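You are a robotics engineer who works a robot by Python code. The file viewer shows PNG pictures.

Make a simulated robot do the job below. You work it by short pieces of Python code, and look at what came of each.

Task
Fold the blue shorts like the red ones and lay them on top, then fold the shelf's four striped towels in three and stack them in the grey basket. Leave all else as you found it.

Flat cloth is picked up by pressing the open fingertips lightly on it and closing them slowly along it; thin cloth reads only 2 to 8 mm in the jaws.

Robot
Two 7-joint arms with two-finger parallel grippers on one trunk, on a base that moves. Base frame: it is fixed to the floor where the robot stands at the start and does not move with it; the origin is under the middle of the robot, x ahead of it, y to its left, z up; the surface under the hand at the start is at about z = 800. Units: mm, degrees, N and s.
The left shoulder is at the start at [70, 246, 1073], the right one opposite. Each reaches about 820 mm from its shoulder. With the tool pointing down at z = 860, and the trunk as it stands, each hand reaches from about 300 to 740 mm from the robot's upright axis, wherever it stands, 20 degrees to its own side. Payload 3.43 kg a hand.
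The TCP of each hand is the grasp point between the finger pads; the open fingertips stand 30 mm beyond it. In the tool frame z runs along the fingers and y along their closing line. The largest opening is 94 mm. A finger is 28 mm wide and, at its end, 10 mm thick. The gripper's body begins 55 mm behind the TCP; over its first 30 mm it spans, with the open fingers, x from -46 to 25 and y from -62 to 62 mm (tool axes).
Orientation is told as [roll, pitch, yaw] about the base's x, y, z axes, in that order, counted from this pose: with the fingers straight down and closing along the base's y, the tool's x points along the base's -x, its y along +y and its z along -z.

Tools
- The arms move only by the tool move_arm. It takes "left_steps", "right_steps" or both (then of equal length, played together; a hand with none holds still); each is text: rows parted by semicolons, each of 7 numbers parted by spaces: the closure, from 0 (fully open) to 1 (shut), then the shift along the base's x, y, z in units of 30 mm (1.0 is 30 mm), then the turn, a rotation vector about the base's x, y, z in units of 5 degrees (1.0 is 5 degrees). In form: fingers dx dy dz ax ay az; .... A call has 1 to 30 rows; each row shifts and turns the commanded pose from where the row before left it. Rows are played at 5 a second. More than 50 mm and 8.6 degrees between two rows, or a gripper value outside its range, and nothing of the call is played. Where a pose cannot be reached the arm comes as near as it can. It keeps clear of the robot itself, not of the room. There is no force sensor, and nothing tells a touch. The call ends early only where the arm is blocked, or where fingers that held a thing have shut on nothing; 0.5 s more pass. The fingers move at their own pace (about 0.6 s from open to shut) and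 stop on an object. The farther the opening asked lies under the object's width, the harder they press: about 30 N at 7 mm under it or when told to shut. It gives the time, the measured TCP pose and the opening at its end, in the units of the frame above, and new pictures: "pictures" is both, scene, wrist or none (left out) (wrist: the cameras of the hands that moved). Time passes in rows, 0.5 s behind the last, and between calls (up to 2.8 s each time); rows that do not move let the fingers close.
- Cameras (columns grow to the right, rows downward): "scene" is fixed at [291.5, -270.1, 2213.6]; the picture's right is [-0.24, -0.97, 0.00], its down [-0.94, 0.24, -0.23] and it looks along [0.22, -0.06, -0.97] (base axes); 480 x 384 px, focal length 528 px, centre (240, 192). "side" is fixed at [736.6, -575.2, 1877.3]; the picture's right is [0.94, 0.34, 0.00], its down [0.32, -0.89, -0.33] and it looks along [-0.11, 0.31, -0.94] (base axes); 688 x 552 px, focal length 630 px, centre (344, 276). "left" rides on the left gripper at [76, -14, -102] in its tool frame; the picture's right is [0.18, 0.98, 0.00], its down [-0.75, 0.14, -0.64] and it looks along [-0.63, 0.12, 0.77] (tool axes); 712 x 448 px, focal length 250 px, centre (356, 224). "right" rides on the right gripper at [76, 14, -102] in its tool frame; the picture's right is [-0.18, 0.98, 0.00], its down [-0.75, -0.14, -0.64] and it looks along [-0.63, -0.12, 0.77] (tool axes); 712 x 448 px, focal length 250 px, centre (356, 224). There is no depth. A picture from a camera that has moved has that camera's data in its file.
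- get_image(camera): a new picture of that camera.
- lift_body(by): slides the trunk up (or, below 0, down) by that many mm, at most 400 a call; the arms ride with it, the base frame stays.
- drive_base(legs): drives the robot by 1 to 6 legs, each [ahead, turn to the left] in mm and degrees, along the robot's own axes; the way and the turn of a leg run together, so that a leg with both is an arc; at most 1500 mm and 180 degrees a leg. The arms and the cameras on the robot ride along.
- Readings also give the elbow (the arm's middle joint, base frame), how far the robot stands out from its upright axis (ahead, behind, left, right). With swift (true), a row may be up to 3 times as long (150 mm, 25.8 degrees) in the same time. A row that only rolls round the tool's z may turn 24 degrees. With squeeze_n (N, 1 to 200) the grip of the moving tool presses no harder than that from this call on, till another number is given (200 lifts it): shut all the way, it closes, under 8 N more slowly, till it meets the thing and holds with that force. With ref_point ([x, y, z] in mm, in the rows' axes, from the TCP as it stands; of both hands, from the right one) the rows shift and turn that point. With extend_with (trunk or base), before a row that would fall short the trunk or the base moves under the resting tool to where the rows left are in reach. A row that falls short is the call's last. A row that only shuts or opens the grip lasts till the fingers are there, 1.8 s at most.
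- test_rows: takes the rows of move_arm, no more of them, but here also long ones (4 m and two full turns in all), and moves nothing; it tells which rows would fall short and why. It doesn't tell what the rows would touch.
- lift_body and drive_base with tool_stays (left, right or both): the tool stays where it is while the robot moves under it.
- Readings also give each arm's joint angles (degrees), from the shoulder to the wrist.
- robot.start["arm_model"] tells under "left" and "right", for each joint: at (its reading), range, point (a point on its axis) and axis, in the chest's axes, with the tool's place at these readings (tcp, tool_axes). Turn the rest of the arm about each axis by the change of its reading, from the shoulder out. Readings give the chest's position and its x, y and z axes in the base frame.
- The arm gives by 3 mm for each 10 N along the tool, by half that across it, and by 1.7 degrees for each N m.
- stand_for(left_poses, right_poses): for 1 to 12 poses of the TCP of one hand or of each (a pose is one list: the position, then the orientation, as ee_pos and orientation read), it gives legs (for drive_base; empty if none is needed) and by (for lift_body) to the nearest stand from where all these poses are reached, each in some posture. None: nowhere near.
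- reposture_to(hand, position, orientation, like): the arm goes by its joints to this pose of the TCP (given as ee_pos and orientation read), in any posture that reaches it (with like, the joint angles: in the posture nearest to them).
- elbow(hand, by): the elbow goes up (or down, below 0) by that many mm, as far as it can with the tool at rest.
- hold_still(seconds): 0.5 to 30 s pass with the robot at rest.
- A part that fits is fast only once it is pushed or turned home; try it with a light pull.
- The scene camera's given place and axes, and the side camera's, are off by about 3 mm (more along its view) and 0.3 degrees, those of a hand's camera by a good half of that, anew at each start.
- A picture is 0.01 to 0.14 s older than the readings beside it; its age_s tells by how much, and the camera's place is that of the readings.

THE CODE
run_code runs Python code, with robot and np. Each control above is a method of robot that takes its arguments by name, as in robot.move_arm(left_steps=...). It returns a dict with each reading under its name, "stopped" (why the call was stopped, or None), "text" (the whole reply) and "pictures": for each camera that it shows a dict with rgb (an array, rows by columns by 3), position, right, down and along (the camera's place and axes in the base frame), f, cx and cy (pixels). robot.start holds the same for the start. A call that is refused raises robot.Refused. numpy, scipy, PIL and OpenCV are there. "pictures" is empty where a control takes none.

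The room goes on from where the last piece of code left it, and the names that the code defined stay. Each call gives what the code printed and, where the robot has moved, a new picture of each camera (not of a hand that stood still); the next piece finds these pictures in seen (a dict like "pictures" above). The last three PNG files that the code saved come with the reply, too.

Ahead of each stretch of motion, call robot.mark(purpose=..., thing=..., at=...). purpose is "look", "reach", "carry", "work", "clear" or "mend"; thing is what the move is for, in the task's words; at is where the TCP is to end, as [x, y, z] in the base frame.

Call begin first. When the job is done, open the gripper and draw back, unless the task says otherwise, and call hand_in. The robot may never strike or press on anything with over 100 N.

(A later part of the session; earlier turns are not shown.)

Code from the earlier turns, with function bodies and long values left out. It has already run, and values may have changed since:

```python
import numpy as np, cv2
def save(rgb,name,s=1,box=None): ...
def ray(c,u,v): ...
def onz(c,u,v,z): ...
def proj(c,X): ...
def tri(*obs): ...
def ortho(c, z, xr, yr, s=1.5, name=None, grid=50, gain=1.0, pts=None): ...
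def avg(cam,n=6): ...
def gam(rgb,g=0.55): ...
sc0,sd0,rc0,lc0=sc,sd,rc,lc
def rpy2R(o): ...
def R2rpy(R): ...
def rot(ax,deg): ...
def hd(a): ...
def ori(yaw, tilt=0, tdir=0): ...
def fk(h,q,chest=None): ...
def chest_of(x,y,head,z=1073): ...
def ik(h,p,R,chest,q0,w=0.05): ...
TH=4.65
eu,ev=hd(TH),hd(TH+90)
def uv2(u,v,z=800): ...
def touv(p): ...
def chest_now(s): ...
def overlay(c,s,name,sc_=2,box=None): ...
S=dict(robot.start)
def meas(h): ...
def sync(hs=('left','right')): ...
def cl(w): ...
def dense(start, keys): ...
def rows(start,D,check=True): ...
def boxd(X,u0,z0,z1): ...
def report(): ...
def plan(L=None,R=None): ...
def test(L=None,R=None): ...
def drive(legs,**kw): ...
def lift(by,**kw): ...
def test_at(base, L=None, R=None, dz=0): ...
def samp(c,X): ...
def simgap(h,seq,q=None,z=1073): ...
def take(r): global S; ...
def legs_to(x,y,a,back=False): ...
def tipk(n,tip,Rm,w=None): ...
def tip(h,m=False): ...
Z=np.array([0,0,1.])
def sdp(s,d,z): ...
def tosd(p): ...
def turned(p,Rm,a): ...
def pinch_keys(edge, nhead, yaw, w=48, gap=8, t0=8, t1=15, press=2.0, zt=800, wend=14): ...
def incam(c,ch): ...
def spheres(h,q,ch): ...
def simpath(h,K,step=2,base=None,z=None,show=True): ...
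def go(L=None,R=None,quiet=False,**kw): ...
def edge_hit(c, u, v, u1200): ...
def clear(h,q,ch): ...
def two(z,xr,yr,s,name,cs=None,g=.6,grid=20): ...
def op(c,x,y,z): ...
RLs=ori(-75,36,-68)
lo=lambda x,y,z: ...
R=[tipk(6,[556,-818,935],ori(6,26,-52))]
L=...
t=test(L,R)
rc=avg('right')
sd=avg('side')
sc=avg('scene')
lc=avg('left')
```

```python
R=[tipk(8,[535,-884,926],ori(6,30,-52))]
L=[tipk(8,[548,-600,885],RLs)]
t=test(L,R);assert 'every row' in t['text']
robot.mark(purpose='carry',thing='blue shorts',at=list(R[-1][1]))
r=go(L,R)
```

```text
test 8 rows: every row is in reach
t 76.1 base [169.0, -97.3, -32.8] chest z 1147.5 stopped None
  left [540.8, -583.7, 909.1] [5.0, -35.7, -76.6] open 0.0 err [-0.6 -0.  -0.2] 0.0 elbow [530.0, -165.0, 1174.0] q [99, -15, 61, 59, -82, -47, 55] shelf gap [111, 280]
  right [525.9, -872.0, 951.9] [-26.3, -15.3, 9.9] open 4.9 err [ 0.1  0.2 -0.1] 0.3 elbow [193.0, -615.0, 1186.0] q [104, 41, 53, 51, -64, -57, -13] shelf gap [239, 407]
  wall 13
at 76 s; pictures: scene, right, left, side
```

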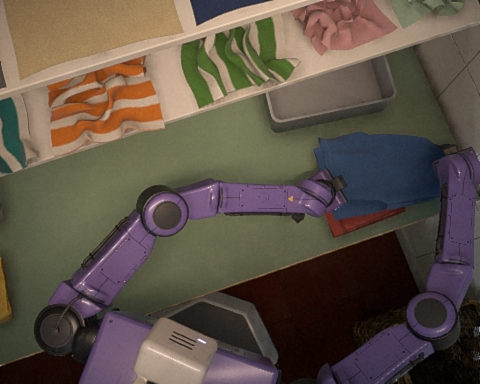

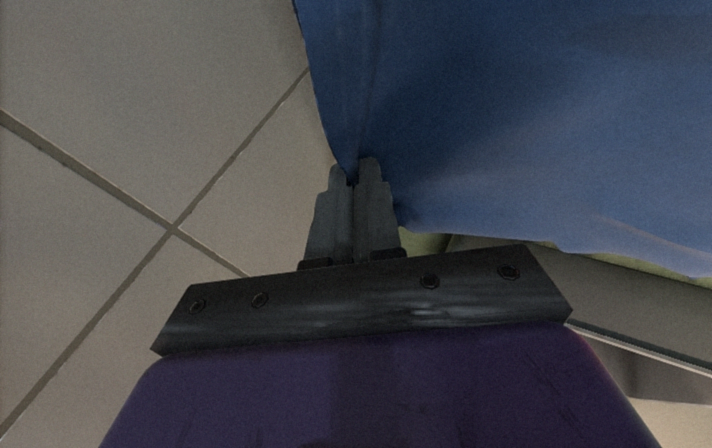

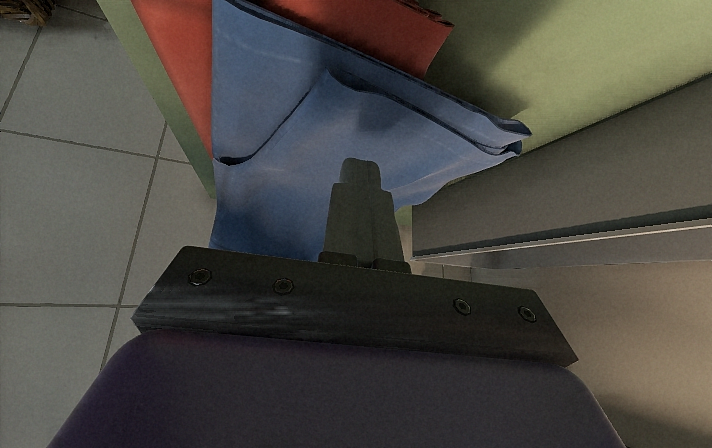

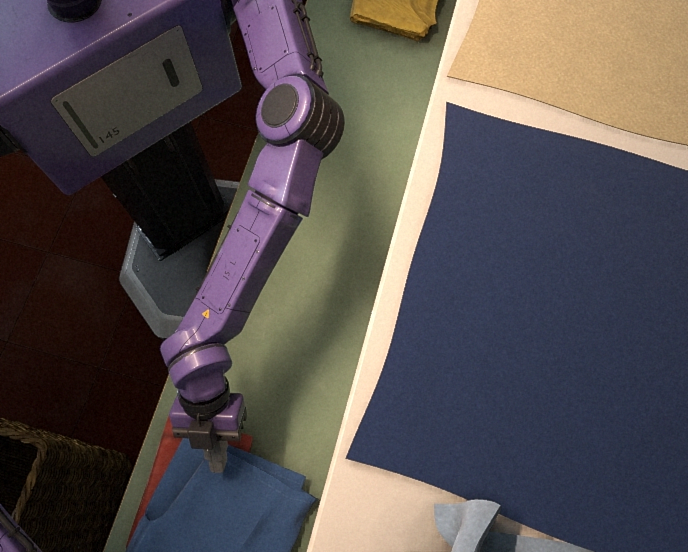

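```python
rc=avg('right',4);sd=avg('side',4);sc=avg('scene');lc=avg('left',4)
two(838,(390,740),(-860,-490),2.1,'c.png')
save(gam(lc['rgb'],.6),'a.png',3,(120,0,600,280))
```

```text
at 76 s; pictures: c.png, a.png
```

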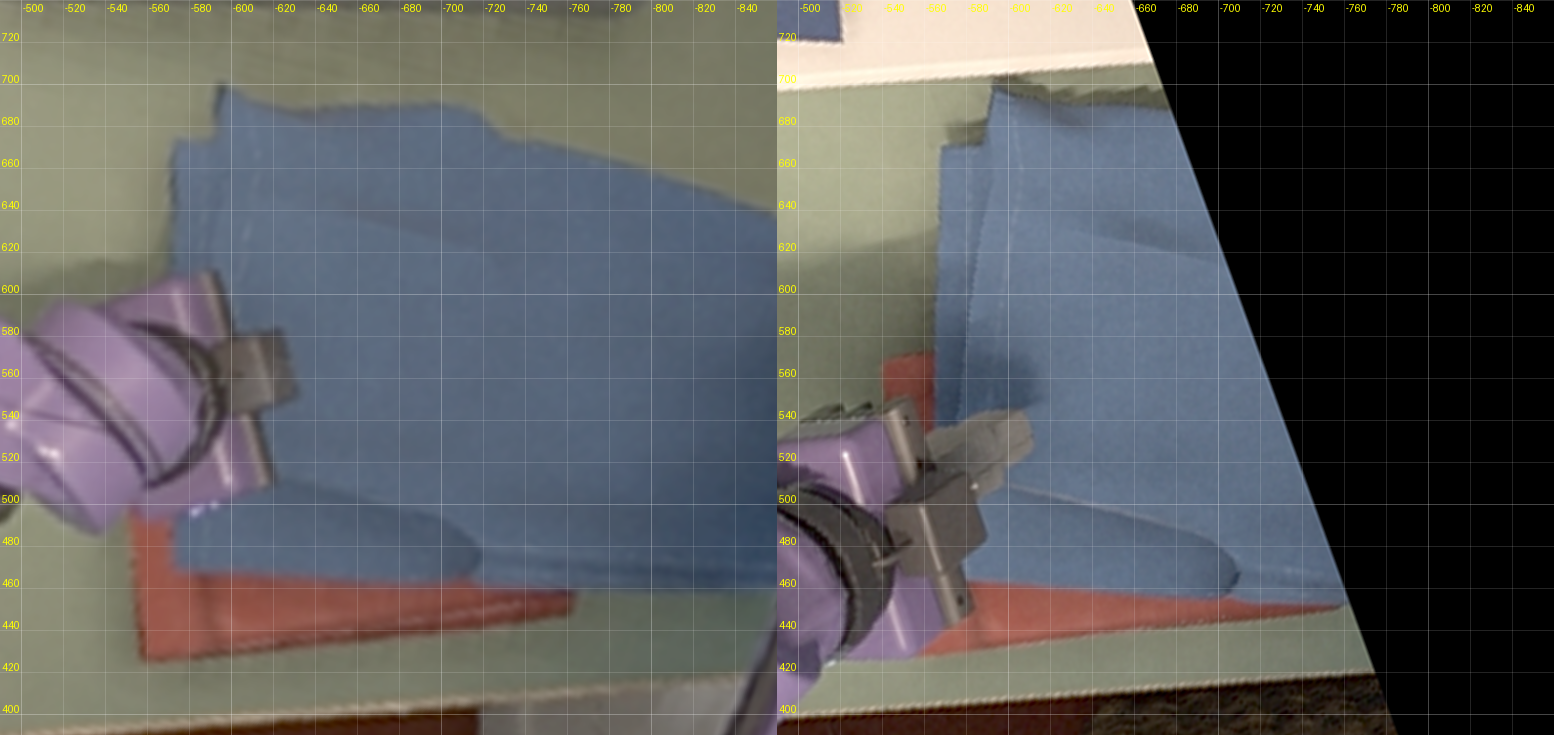

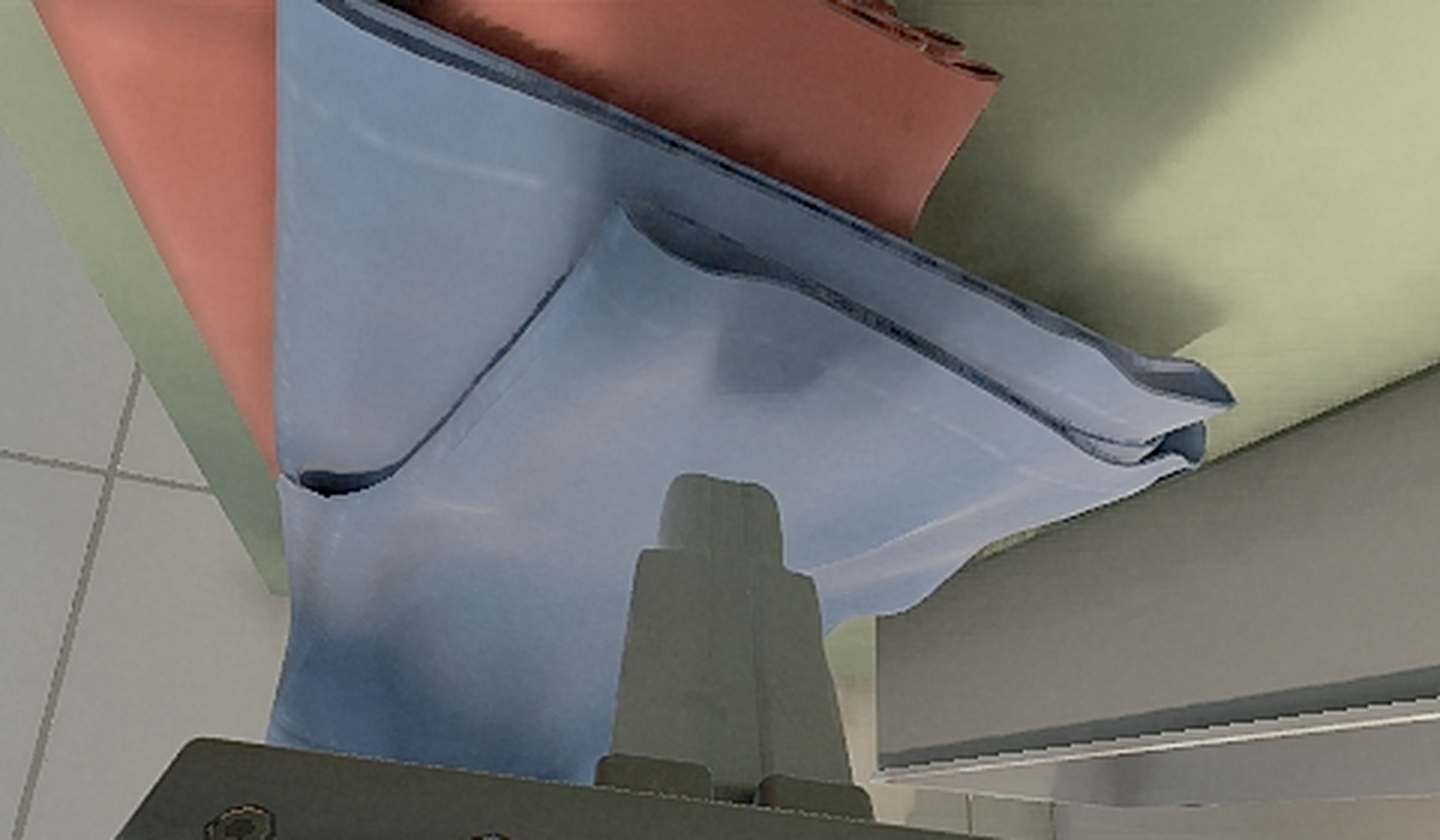

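```python
print('red corner',tri((lc,453.3,25),op(sd,568,-540,838),op(sc0,568,-544,835)))
print('upper hem outer',tri((lc,1203/3+120,462/3),op(sd,697,-593,838),op(sc,699,-594,838)))
print('lower hem outer',tri((lc,1237/3+120,403/3),op(sd,670,-568,838),op(sc,673,-573,838)))
print('crotch',tri((lc,335/3+120,495/3),op(sd,465,-710,838),op(sc,474,-718,838)))
for u,v in [(620,200),(735,273),(850,322),(700,130),(300,0)]:
    print((u,v),[onz(lc,u/3+120,v/3,z).round() for z in (830,835,840,845,850)])
```

```text
red corner (array([ 567.9, -541.2,  824.1]), [3.5, 2.6, 5.3])
upper hem outer (array([ 699.3, -593.4,  829.1]), [2.7, 2.6, 3.4])
lower hem outer (array([ 672.2, -569.2,  833.5]), [3.7, 2.7, 5.0])
crotch (array([ 470.5, -712. ,  843.8]), [2.6, 4.7, 4.7])
(620, 200) [array([ 519., -581.,  830.]), array([ 518., -576.,  835.]), array([ 516., -572.,  840.]), array([ 515., -567.,  845.]), array([ 514., -562.,  850.])]
(735, 273) [array([ 545., -587.,  830.]), array([ 543., -582.,  835.]), array([ 541., -577.,  840.]), array([ 538., -572.,  845.]), array([ 536., -567.,  850.])]
(850, 322) [array([ 574., -588.,  830.]), array([ 571., -583.,  835.]), array([ 567., -578.,  840.]), array([ 563., -573.,  845.]), array([ 560., -568.,  850.])]
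(700, 130) [array([ 526., -562.,  830.]), array([ 525., -558.,  835.]), array([ 523., -554.,  840.]), array([ 522., -550.,  845.]), array([ 520., -547.,  850.])]
(300, 0) [array([ 468., -570.,  830.]), array([ 469., -566.,  835.]), array([ 470., -561.,  840.]), array([ 471., -557.,  845.]), array([ 472., -553.,  850.])]
at 76 s; pictures: none, as the robot has not moved
```

```python
L=[tipk(4,lo(553,-606,842),RLs),tipk(2,lo(553,-606,832),RLs),tipk(5,lo(526,-606,832),RLs)]
t=test(L);assert 'every row' in t['text']
robot.mark(purpose='mend',thing='blue shorts',at=list(L[-1][1]))
r=go(L)
```

```text
test 11 rows: every row is in reach
t 78.6 base [169.0, -97.3, -32.8] chest z 1147.5 stopped None
  left [526.2, -600.2, 866.8] [5.5, -36.1, -76.7] open 0.0 err [2.8 0.5 2.5] 0.6 elbow [504.0, -183.0, 1138.0] q [91, -22, 59, 49, -85, -45, 54] shelf gap [139, 325]
  right [525.5, -871.3, 952.5] [-26.3, -15.3, 9.9] open 4.9 err [-0.3  0.9  0.5] 0.3 elbow [192.0, -616.0, 1183.0] q [103, 41, 55, 51, -66, -58, -12] shelf gap [240, 408]
  wall 14
at 79 s; pictures: scene, left, side
```

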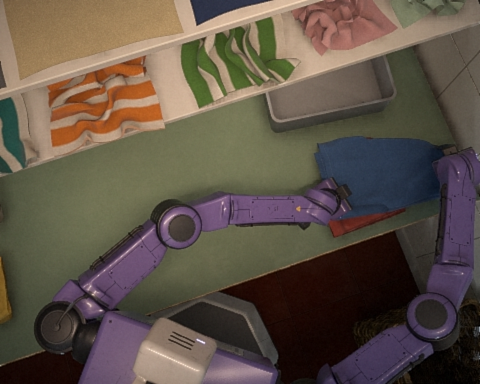

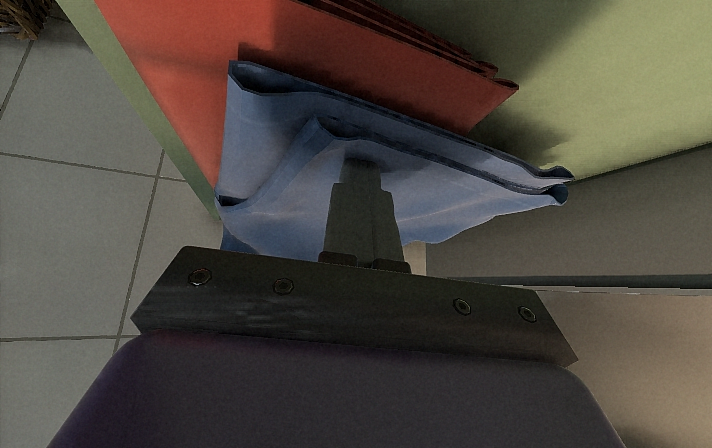

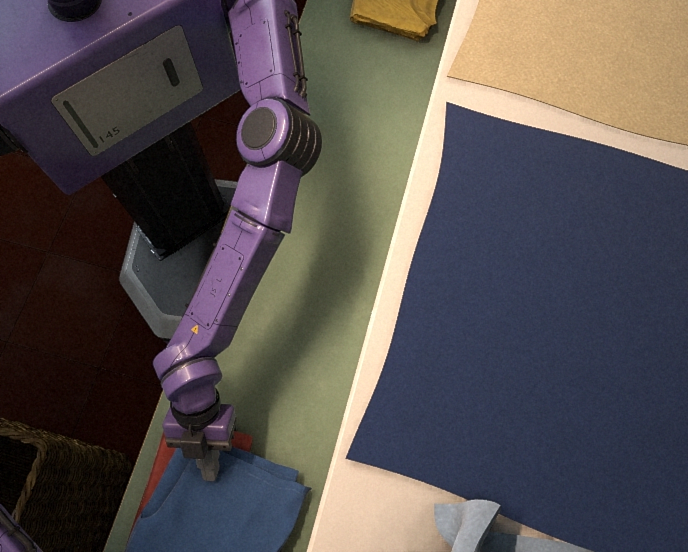

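```python
sd=avg('side',4);sc=avg('scene');lc=avg('left',4)
two(836,(390,740),(-860,-490),2.1,'c.png')
for n_,(u,v,z) in dict(low_in=(229,63,833),up_in=(318,118,837),low_out=(574,176,831),up_out=(568,200,831)).items(): print(n_,onz(lc,u,v,z).round())
```

```text
low_in [ 464. -568.  833.]
up_in [ 497. -576.  837.]
low_out [ 660. -563.  831.]
up_out [ 707. -589.  831.]
at 79 s; pictures: c.png
```

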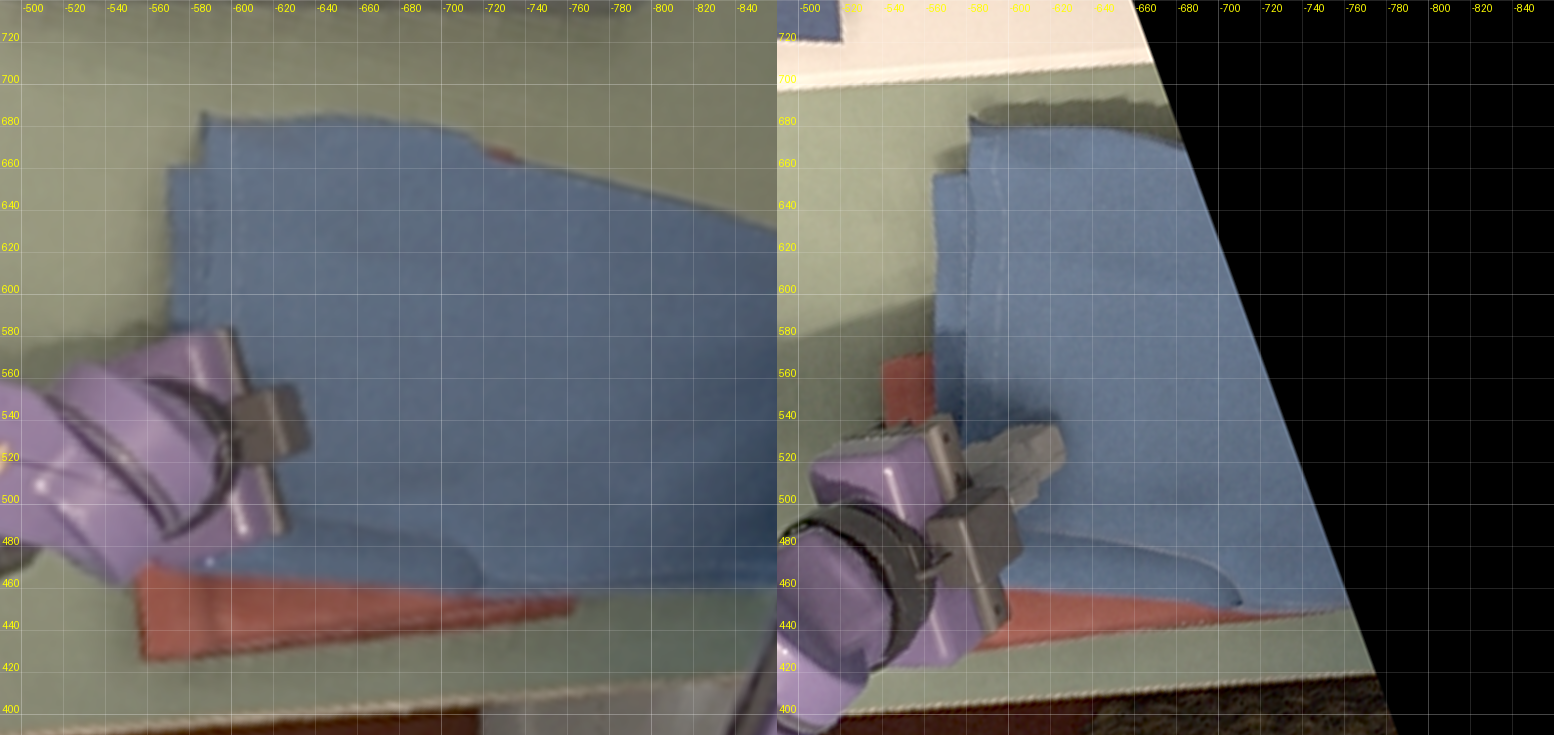

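```python
L=[tipk(3,[535,-590,880],RLs),tipk(6,[575,-400,930],ori(-58,20,-60),30),tipk(7,[615,-190,960],ori(-33,8,-33),45)]
R=[tipk(3,[535,-884,926],ori(6,30,-52)),tipk(3,[535,-896,930],ori(6,30,-52)),tipk(4,[536,-838,978],ori(5,25,-60)),tipk(4,[536,-750,998],ori(4,25,-75)),tipk(4,[535,-665,970],ori(3,33,-85)),tipk(4,[534,-612,912],ori(3,43,-87)),tipk(4,[533,-595,856],ori(3,50,-87))]
t=test(L,R)
simpath('left',L,4);simpath('right',R,4)
```

```text
test 26 rows: every row is in reach
4 [ 533. -552.  915.] err 0 0 reach 543 elbow [ 546. -146. 1199.] gap [97, 250] [104, -11, 60, 71, -84, -48, 64]
8 [ 563. -423.  951.] err 0 0 reach 460 elbow [ 591.  -59. 1264.] gap [80, 169] [117, 9, 59, 97, -70, -57, 74]
12 [ 591. -289.  975.] err 0 0 reach 382 elbow [ 603.   48. 1301.] gap [89, 126] [129, 28, 52, 116, -60, -64, 82]
16 [ 611. -188.  990.] err 0 0 reach 337 elbow [ 592.  137. 1305.] gap [61, 124] [140, 44, 43, 126, -53, -73, 86]
left least gap [ 61 122]
4 [ 526. -876.  953.] err 0 0 reach 592 elbow [ 195. -614. 1181.] gap [239, 407] [102, 41, 56, 49, -64, -58, -14]
8 [ 527. -862.  979.] err 0 0 reach 588 elbow [ 195. -612. 1196.] gap [225, 377] [106, 40, 55, 51, -63, -65, -10]
12 [ 531. -784. 1018.] err 0 0 reach 551 elbow [ 186. -604. 1239.] gap [197, 324] [117, 39, 51, 68, -62, -77, 10]
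16 [ 533. -692. 1014.] err 0 0 reach 500 elbow [ 195. -587. 1271.] gap [177, 317] [124, 34, 45, 85, -65, -83, 32]
20 [ 533. -617.  966.] err 0 0 reach 463 elbow [ 239. -556. 1282.] gap [163, 364] [124, 23, 41, 96, -72, -85, 55]
24 [ 532. -579.  899.] err 0 0 reach 461 elbow [ 293. -523. 1256.] gap [187, 402] [117, 11, 36, 97, -78, -87, 73]
26 [ 532. -572.  875.] err 0 0 reach 467 elbow [ 309. -512. 1241.] gap [204, 404] [114, 8, 34, 95, -80, -88, 78]
right least gap [163 309]
at 79 s; pictures: scene, side
```

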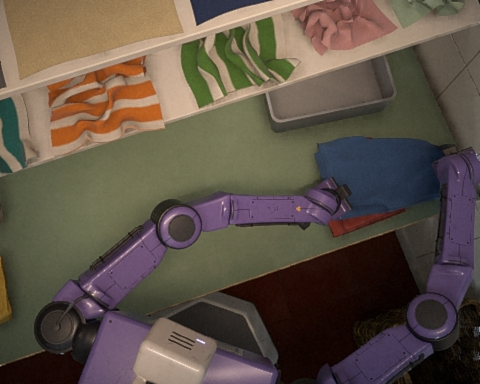

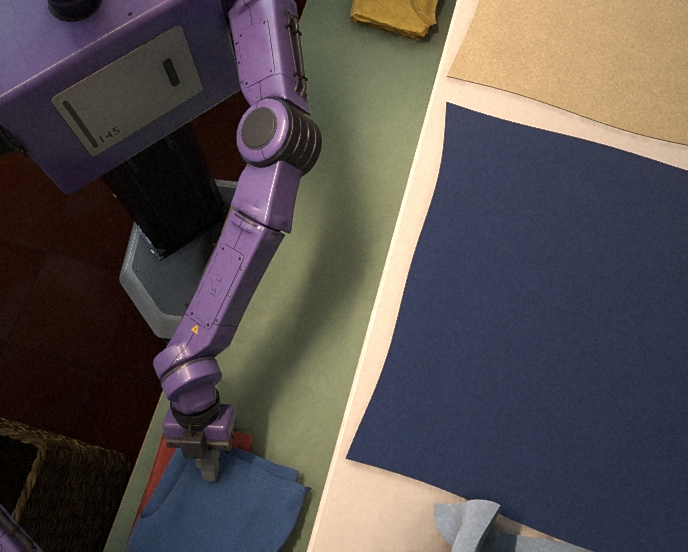

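```python
L=[tipk(3,[535,-590,880],RLs),tipk(6,[560,-400,930],ori(-58,20,-60),30),tipk(7,[585,-210,950],ori(-35,8,-35),45)]
t=test(L,R);assert 'every row' in t['text']
robot.mark(purpose='work',thing='blue shorts',at=list(R[-1][1]))
r=go(L,R)
```

```text
test 26 rows: every row is in reach
t 84.4 base [169.0, -97.3, -32.8] chest z 1147.9 stopped None
  left [581.2, -207.1, 979.8] [0.0, -7.9, -35.3] open 45.8 err [-0.4  0.5  0.1] 0.3 elbow [594.0, 109.0, 1312.0] q [138, 38, 46, 128, -54, -70, 90] shelf gap [93, 118]
  right [531.4, -571.6, 875.7] [-49.9, -0.3, 3.0] open 4.9 err [-0.4  0.5  0.4] 0.3 elbow [309.0, -513.0, 1242.0] q [114, 8, 34, 95, -80, -88, 78] shelf gap [204, 404]
  wall 40
at 84 s; pictures: scene, right, left, side
```

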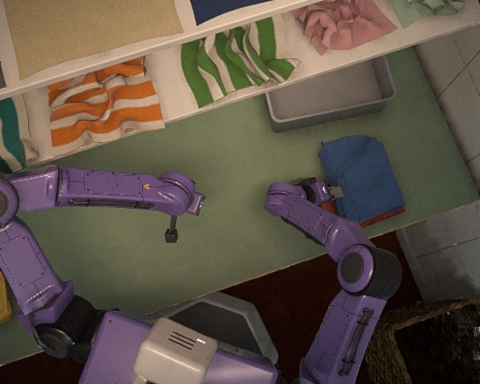

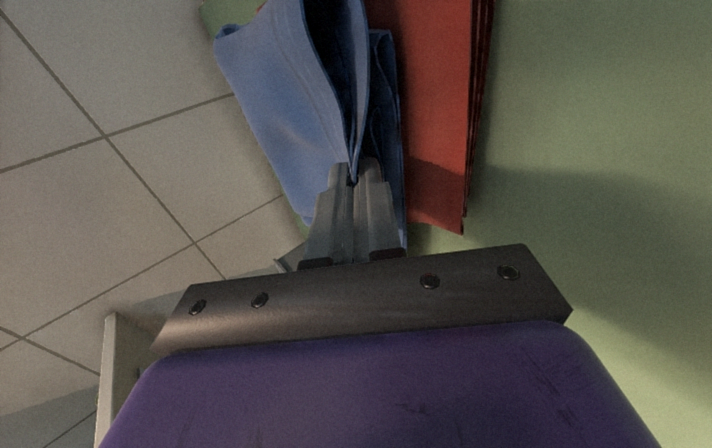

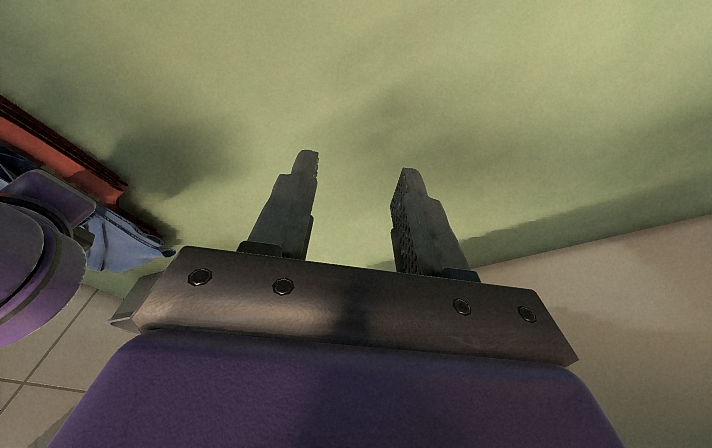

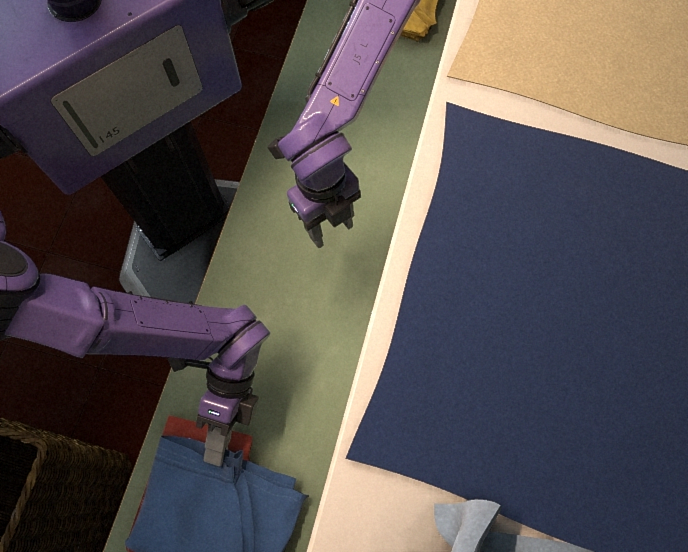

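```python
sd=avg('side',4);sc=avg('scene');rc=avg('right',4)
two(845,(390,740),(-860,-490),2.1,'c.png')
save(gam(sd['rgb'],.55),'b.png',6,(110,400,330,552))
save(gam(rc['rgb'],.6),'a.png',4,(190,0,520,280))
```

```text
at 84 s; pictures: c.png, b.png, a.png
```

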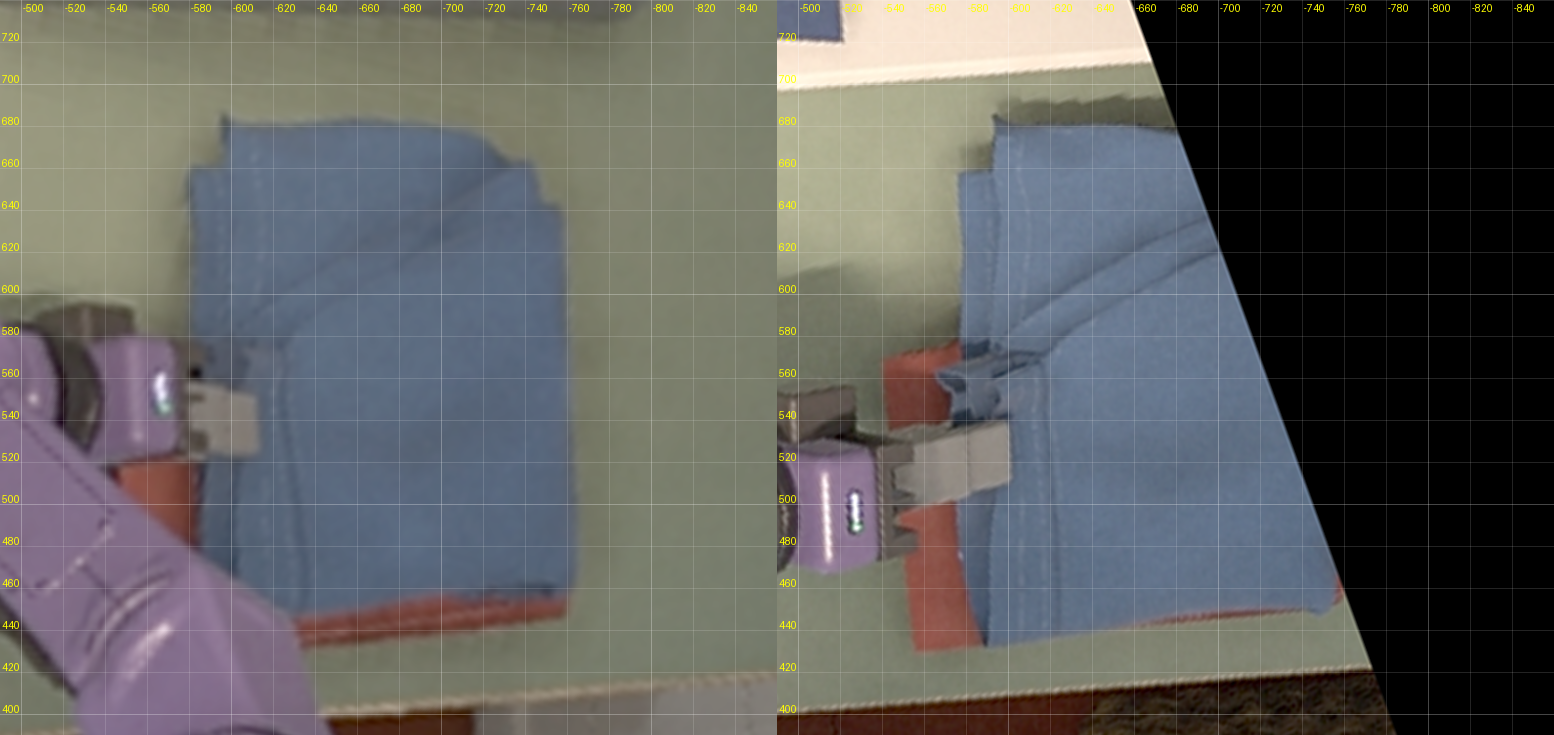

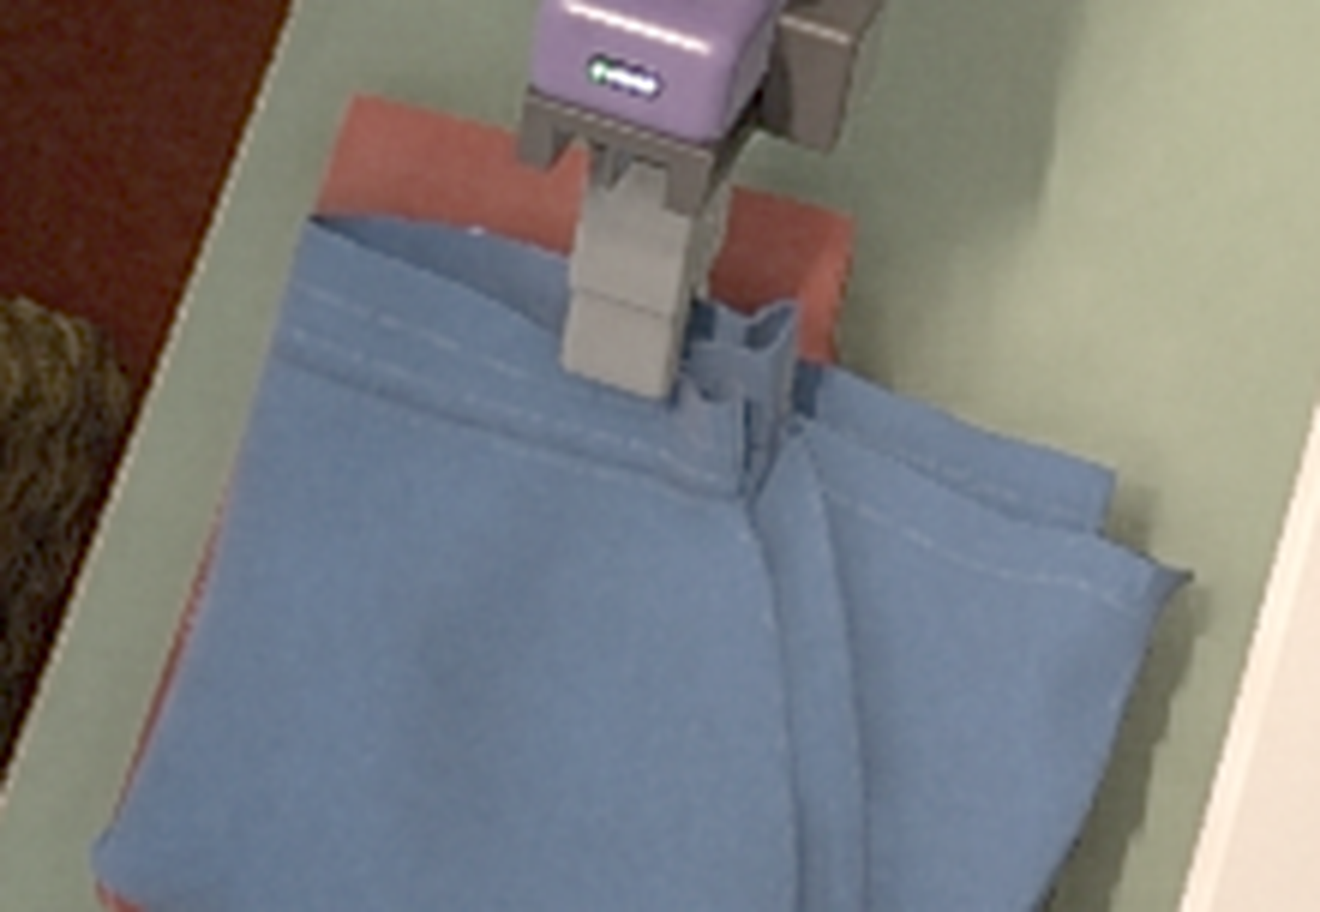

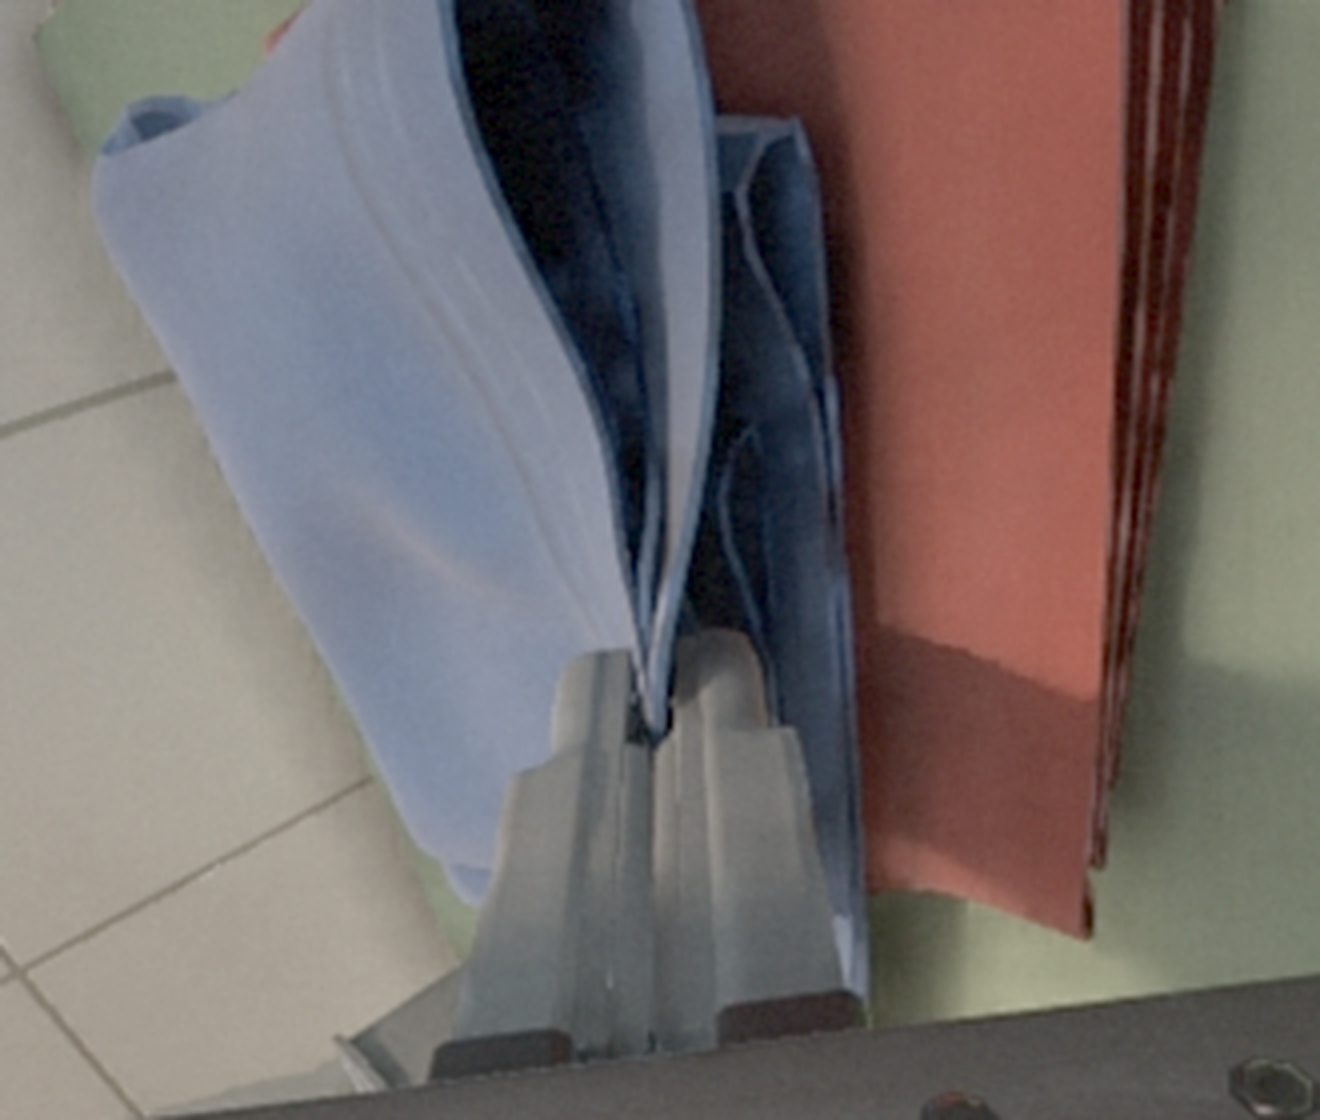

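```python
Rf=ori(3,52,-87)
R=[tipk(3,[532,-577,854],Rf),tipk(3,[532,-583,862],Rf,24),tipk(4,[530,-530,868],Rf,28),tipk(8,[490,-470,950],ori(-8,25,-70),45)]
t=test(None,R);assert 'every row' in t['text']
robot.mark(purpose='clear',thing='blue shorts',at=list(R[-1][1]))
r=go(None,R)
```

```text
test 18 rows: every row is in reach
t 88.7 base [169.0, -97.3, -32.8] chest z 1148.8 stopped None
  left [581.4, -207.0, 979.6] [0.0, -7.8, -35.2] open 45.8 err [-0.2  0.6 -0.1] 0.3 elbow [594.0, 109.0, 1313.0] q [138, 38, 46, 128, -54, -70, 90] shelf gap [92, 118]
  right [485.6, -457.8, 977.5] [-22.4, -11.6, -5.5] open 45.8 err [-0.1  0.3  0.3] 0.3 elbow [216.0, -550.0, 1313.0] q [131, 25, 50, 119, -65, -82, 83] shelf gap [219, 366]
  wall 14
at 89 s; pictures: scene, right, side
```

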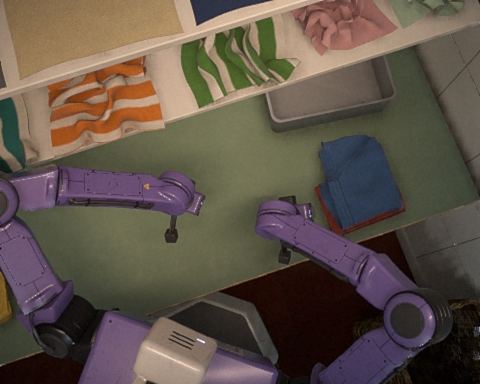

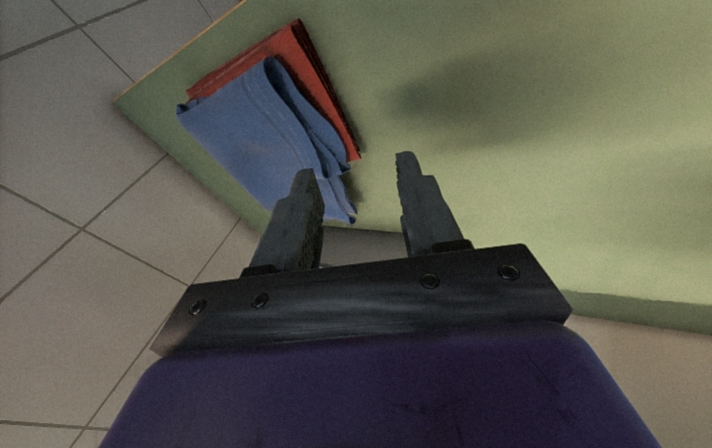

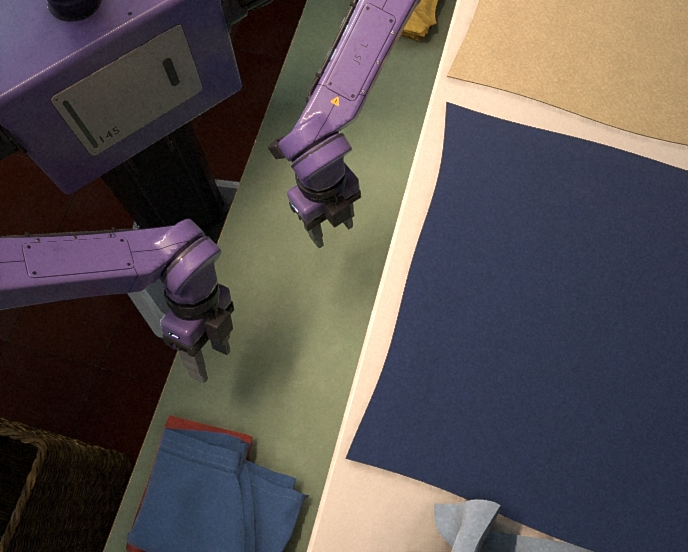

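```python
sd=avg('side',4);sc=avg('scene',10)
two(845,(390,740),(-860,-490),2.1,'c.png')
def orthoUV(c,z,ur,vr,s=2,name=None,grid=20,g=.7):
    Q=rot(Z,-TH);cc=dict(c,rgb=gam(c['rgb'],g),**{k_:Q@np.array(c[k_]) for k_ in ('position','right','down','along')})
    return ortho(cc,z,ur,vr,s,name,grid)
orthoUV(sc,1168,(670,900),(-620,120),2.1,'a.png')
save(gam(seen['right']['rgb'],.6),'b.png',2)
```

```text
at 89 s; pictures: c.png, a.png, b.png
```

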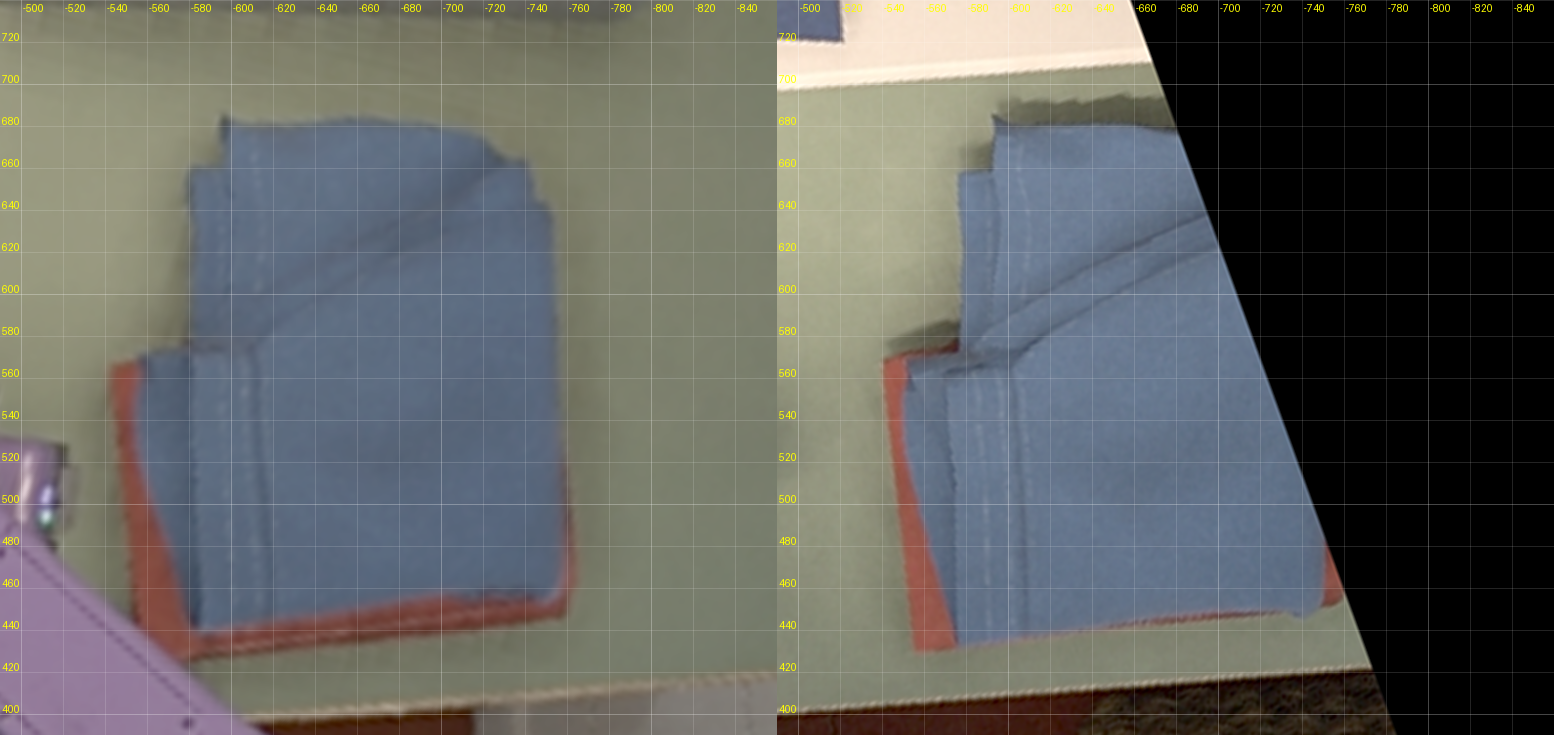

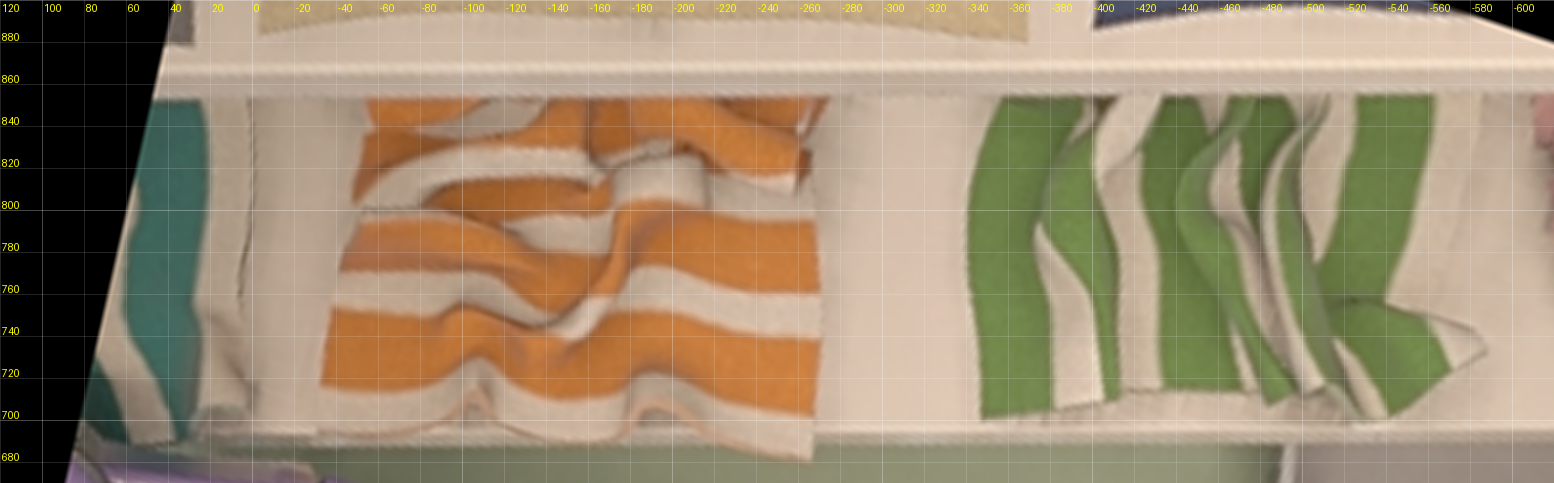

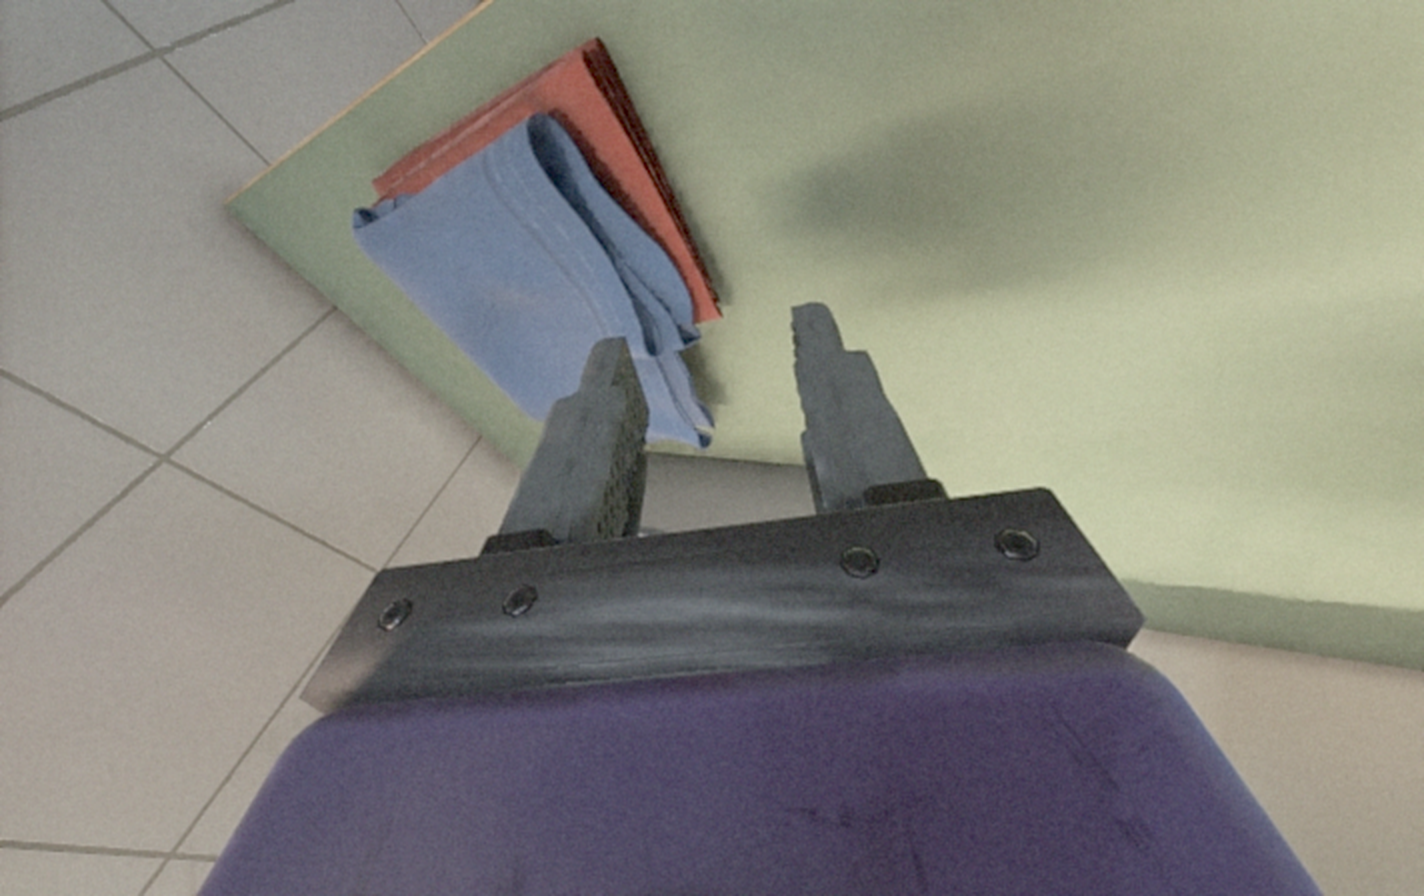

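```python
def oL(t,extra=0): return ori(TH-90+extra,t,TH)     # jaws close across the table, camera outboard; t>0: fingertips point away
def oR(t,extra=0): return ori(TH+90+extra,t,TH)
def farpad(n,u,v,z,t,w,of):
    # key by the pad corner of the finger on the far side
    c=uv2(u,v,z)-(w/2)*(np.cos(np.radians(t))*eu+np.sin(np.radians(t))*Z)
    return tipk(n,c,of(t),w)
def tuv(h,m=True): p=tip(h,m);return np.r_[touv(p),p[2]].round(1)
robot.mark(purpose='reach',thing='orange striped towel',at=list(uv2(680,-247,1180)))
r=drive([[-68,37.5]])
print(touv(np.array(S['robot x, y, heading'])),tuv('left'),tuv('right'))
L=[tipk(7,uv2(575,-20,1090),ori(-40,28,TH)),farpad(8,690,-50,1205,55,45,oL)]
R=[tipk(7,uv2(575,-265,1090),ori(62,32,TH)),farpad(8,685,-247,1205,55,45,oR)]
t=test(L,R)
simpath('left',L,3);simpath('right',R,3)
```

```text
t 91.2 base [98.6, -81.5, 4.3] chest z 1148.0 stopped None
  left [495.9, 80.4, 980.5] [0.2, -8.3, 2.0] open 45.8 err [0. 0. 0.] 0.0 elbow [318.0, 343.0, 1310.1] q [137, 39, 47, 128, -55, -71, 91] shelf gap [169, 300]
  right [569.6, -176.9, 978.2] [-22.5, -11.6, 31.3] open 45.8 err [0. 0. 0.] 0.0 elbow [409.0, -412.0, 1313.0] q [131, 25, 50, 119, -64, -82, 83] shelf gap [132, 277]
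  wall 1
[ 91.66835639 -89.22512223] [505.1  39.8 950.8] [ 563.5 -230.3  951. ]
test 15 rows: every row is in reach
3 [ 517.   60. 1028.] err 0 0 reach 344 elbow [ 316.  328. 1327.] gap [145, 285] [140, 35, 53, 125, -53, -76, 82]
6 [ 550.   32. 1098.] err 0 0 reach 371 elbow [ 315.  312. 1340.] gap [124, 245] [141, 32, 61, 119, -53, -82, 64]
9 [ 586.   18. 1144.] err 0 0 reach 395 elbow [ 322.  296. 1346.] gap [117, 221] [141, 29, 65, 113, -60, -85, 48]
12 [ 628.    9. 1182.] err 0 0 reach 414 elbow [ 331.  285. 1345.] gap [116, 195] [139, 26, 67, 109, -72, -85, 31]
15 [ 654.    3. 1204.] err 0 0 reach 424 elbow [ 338.  283. 1339.] gap [113, 178] [137, 26, 68, 106, -82, -82, 18]
left least gap [113 178]
3 [ 572. -194. 1026.] err 0 0 reach 347 elbow [ 381. -458. 1317.] gap [121, 291] [136, 35, 53, 124, -66, -84, 70]
6 [ 577. -215. 1097.] err 0 0 reach 333 elbow [ 341. -518. 1300.] gap [123, 259] [141, 50, 58, 127, -65, -85, 45]
9 [ 597. -214. 1143.] err 0 0 reach 343 elbow [ 334. -523. 1300.] gap [128, 237] [142, 51, 62, 125, -68, -86, 30]
12 [ 638. -202. 1181.] err 0 0 reach 366 elbow [ 346. -510. 1304.] gap [122, 201] [140, 48, 65, 120, -78, -83, 16]
15 [ 665. -194. 1204.] err 0 0 reach 383 elbow [ 354. -503. 1304.] gap [117, 180] [138, 46, 66, 116, -86, -78, 6]
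right least gap [117 180]
at 91 s; pictures: scene, right, left, side
```

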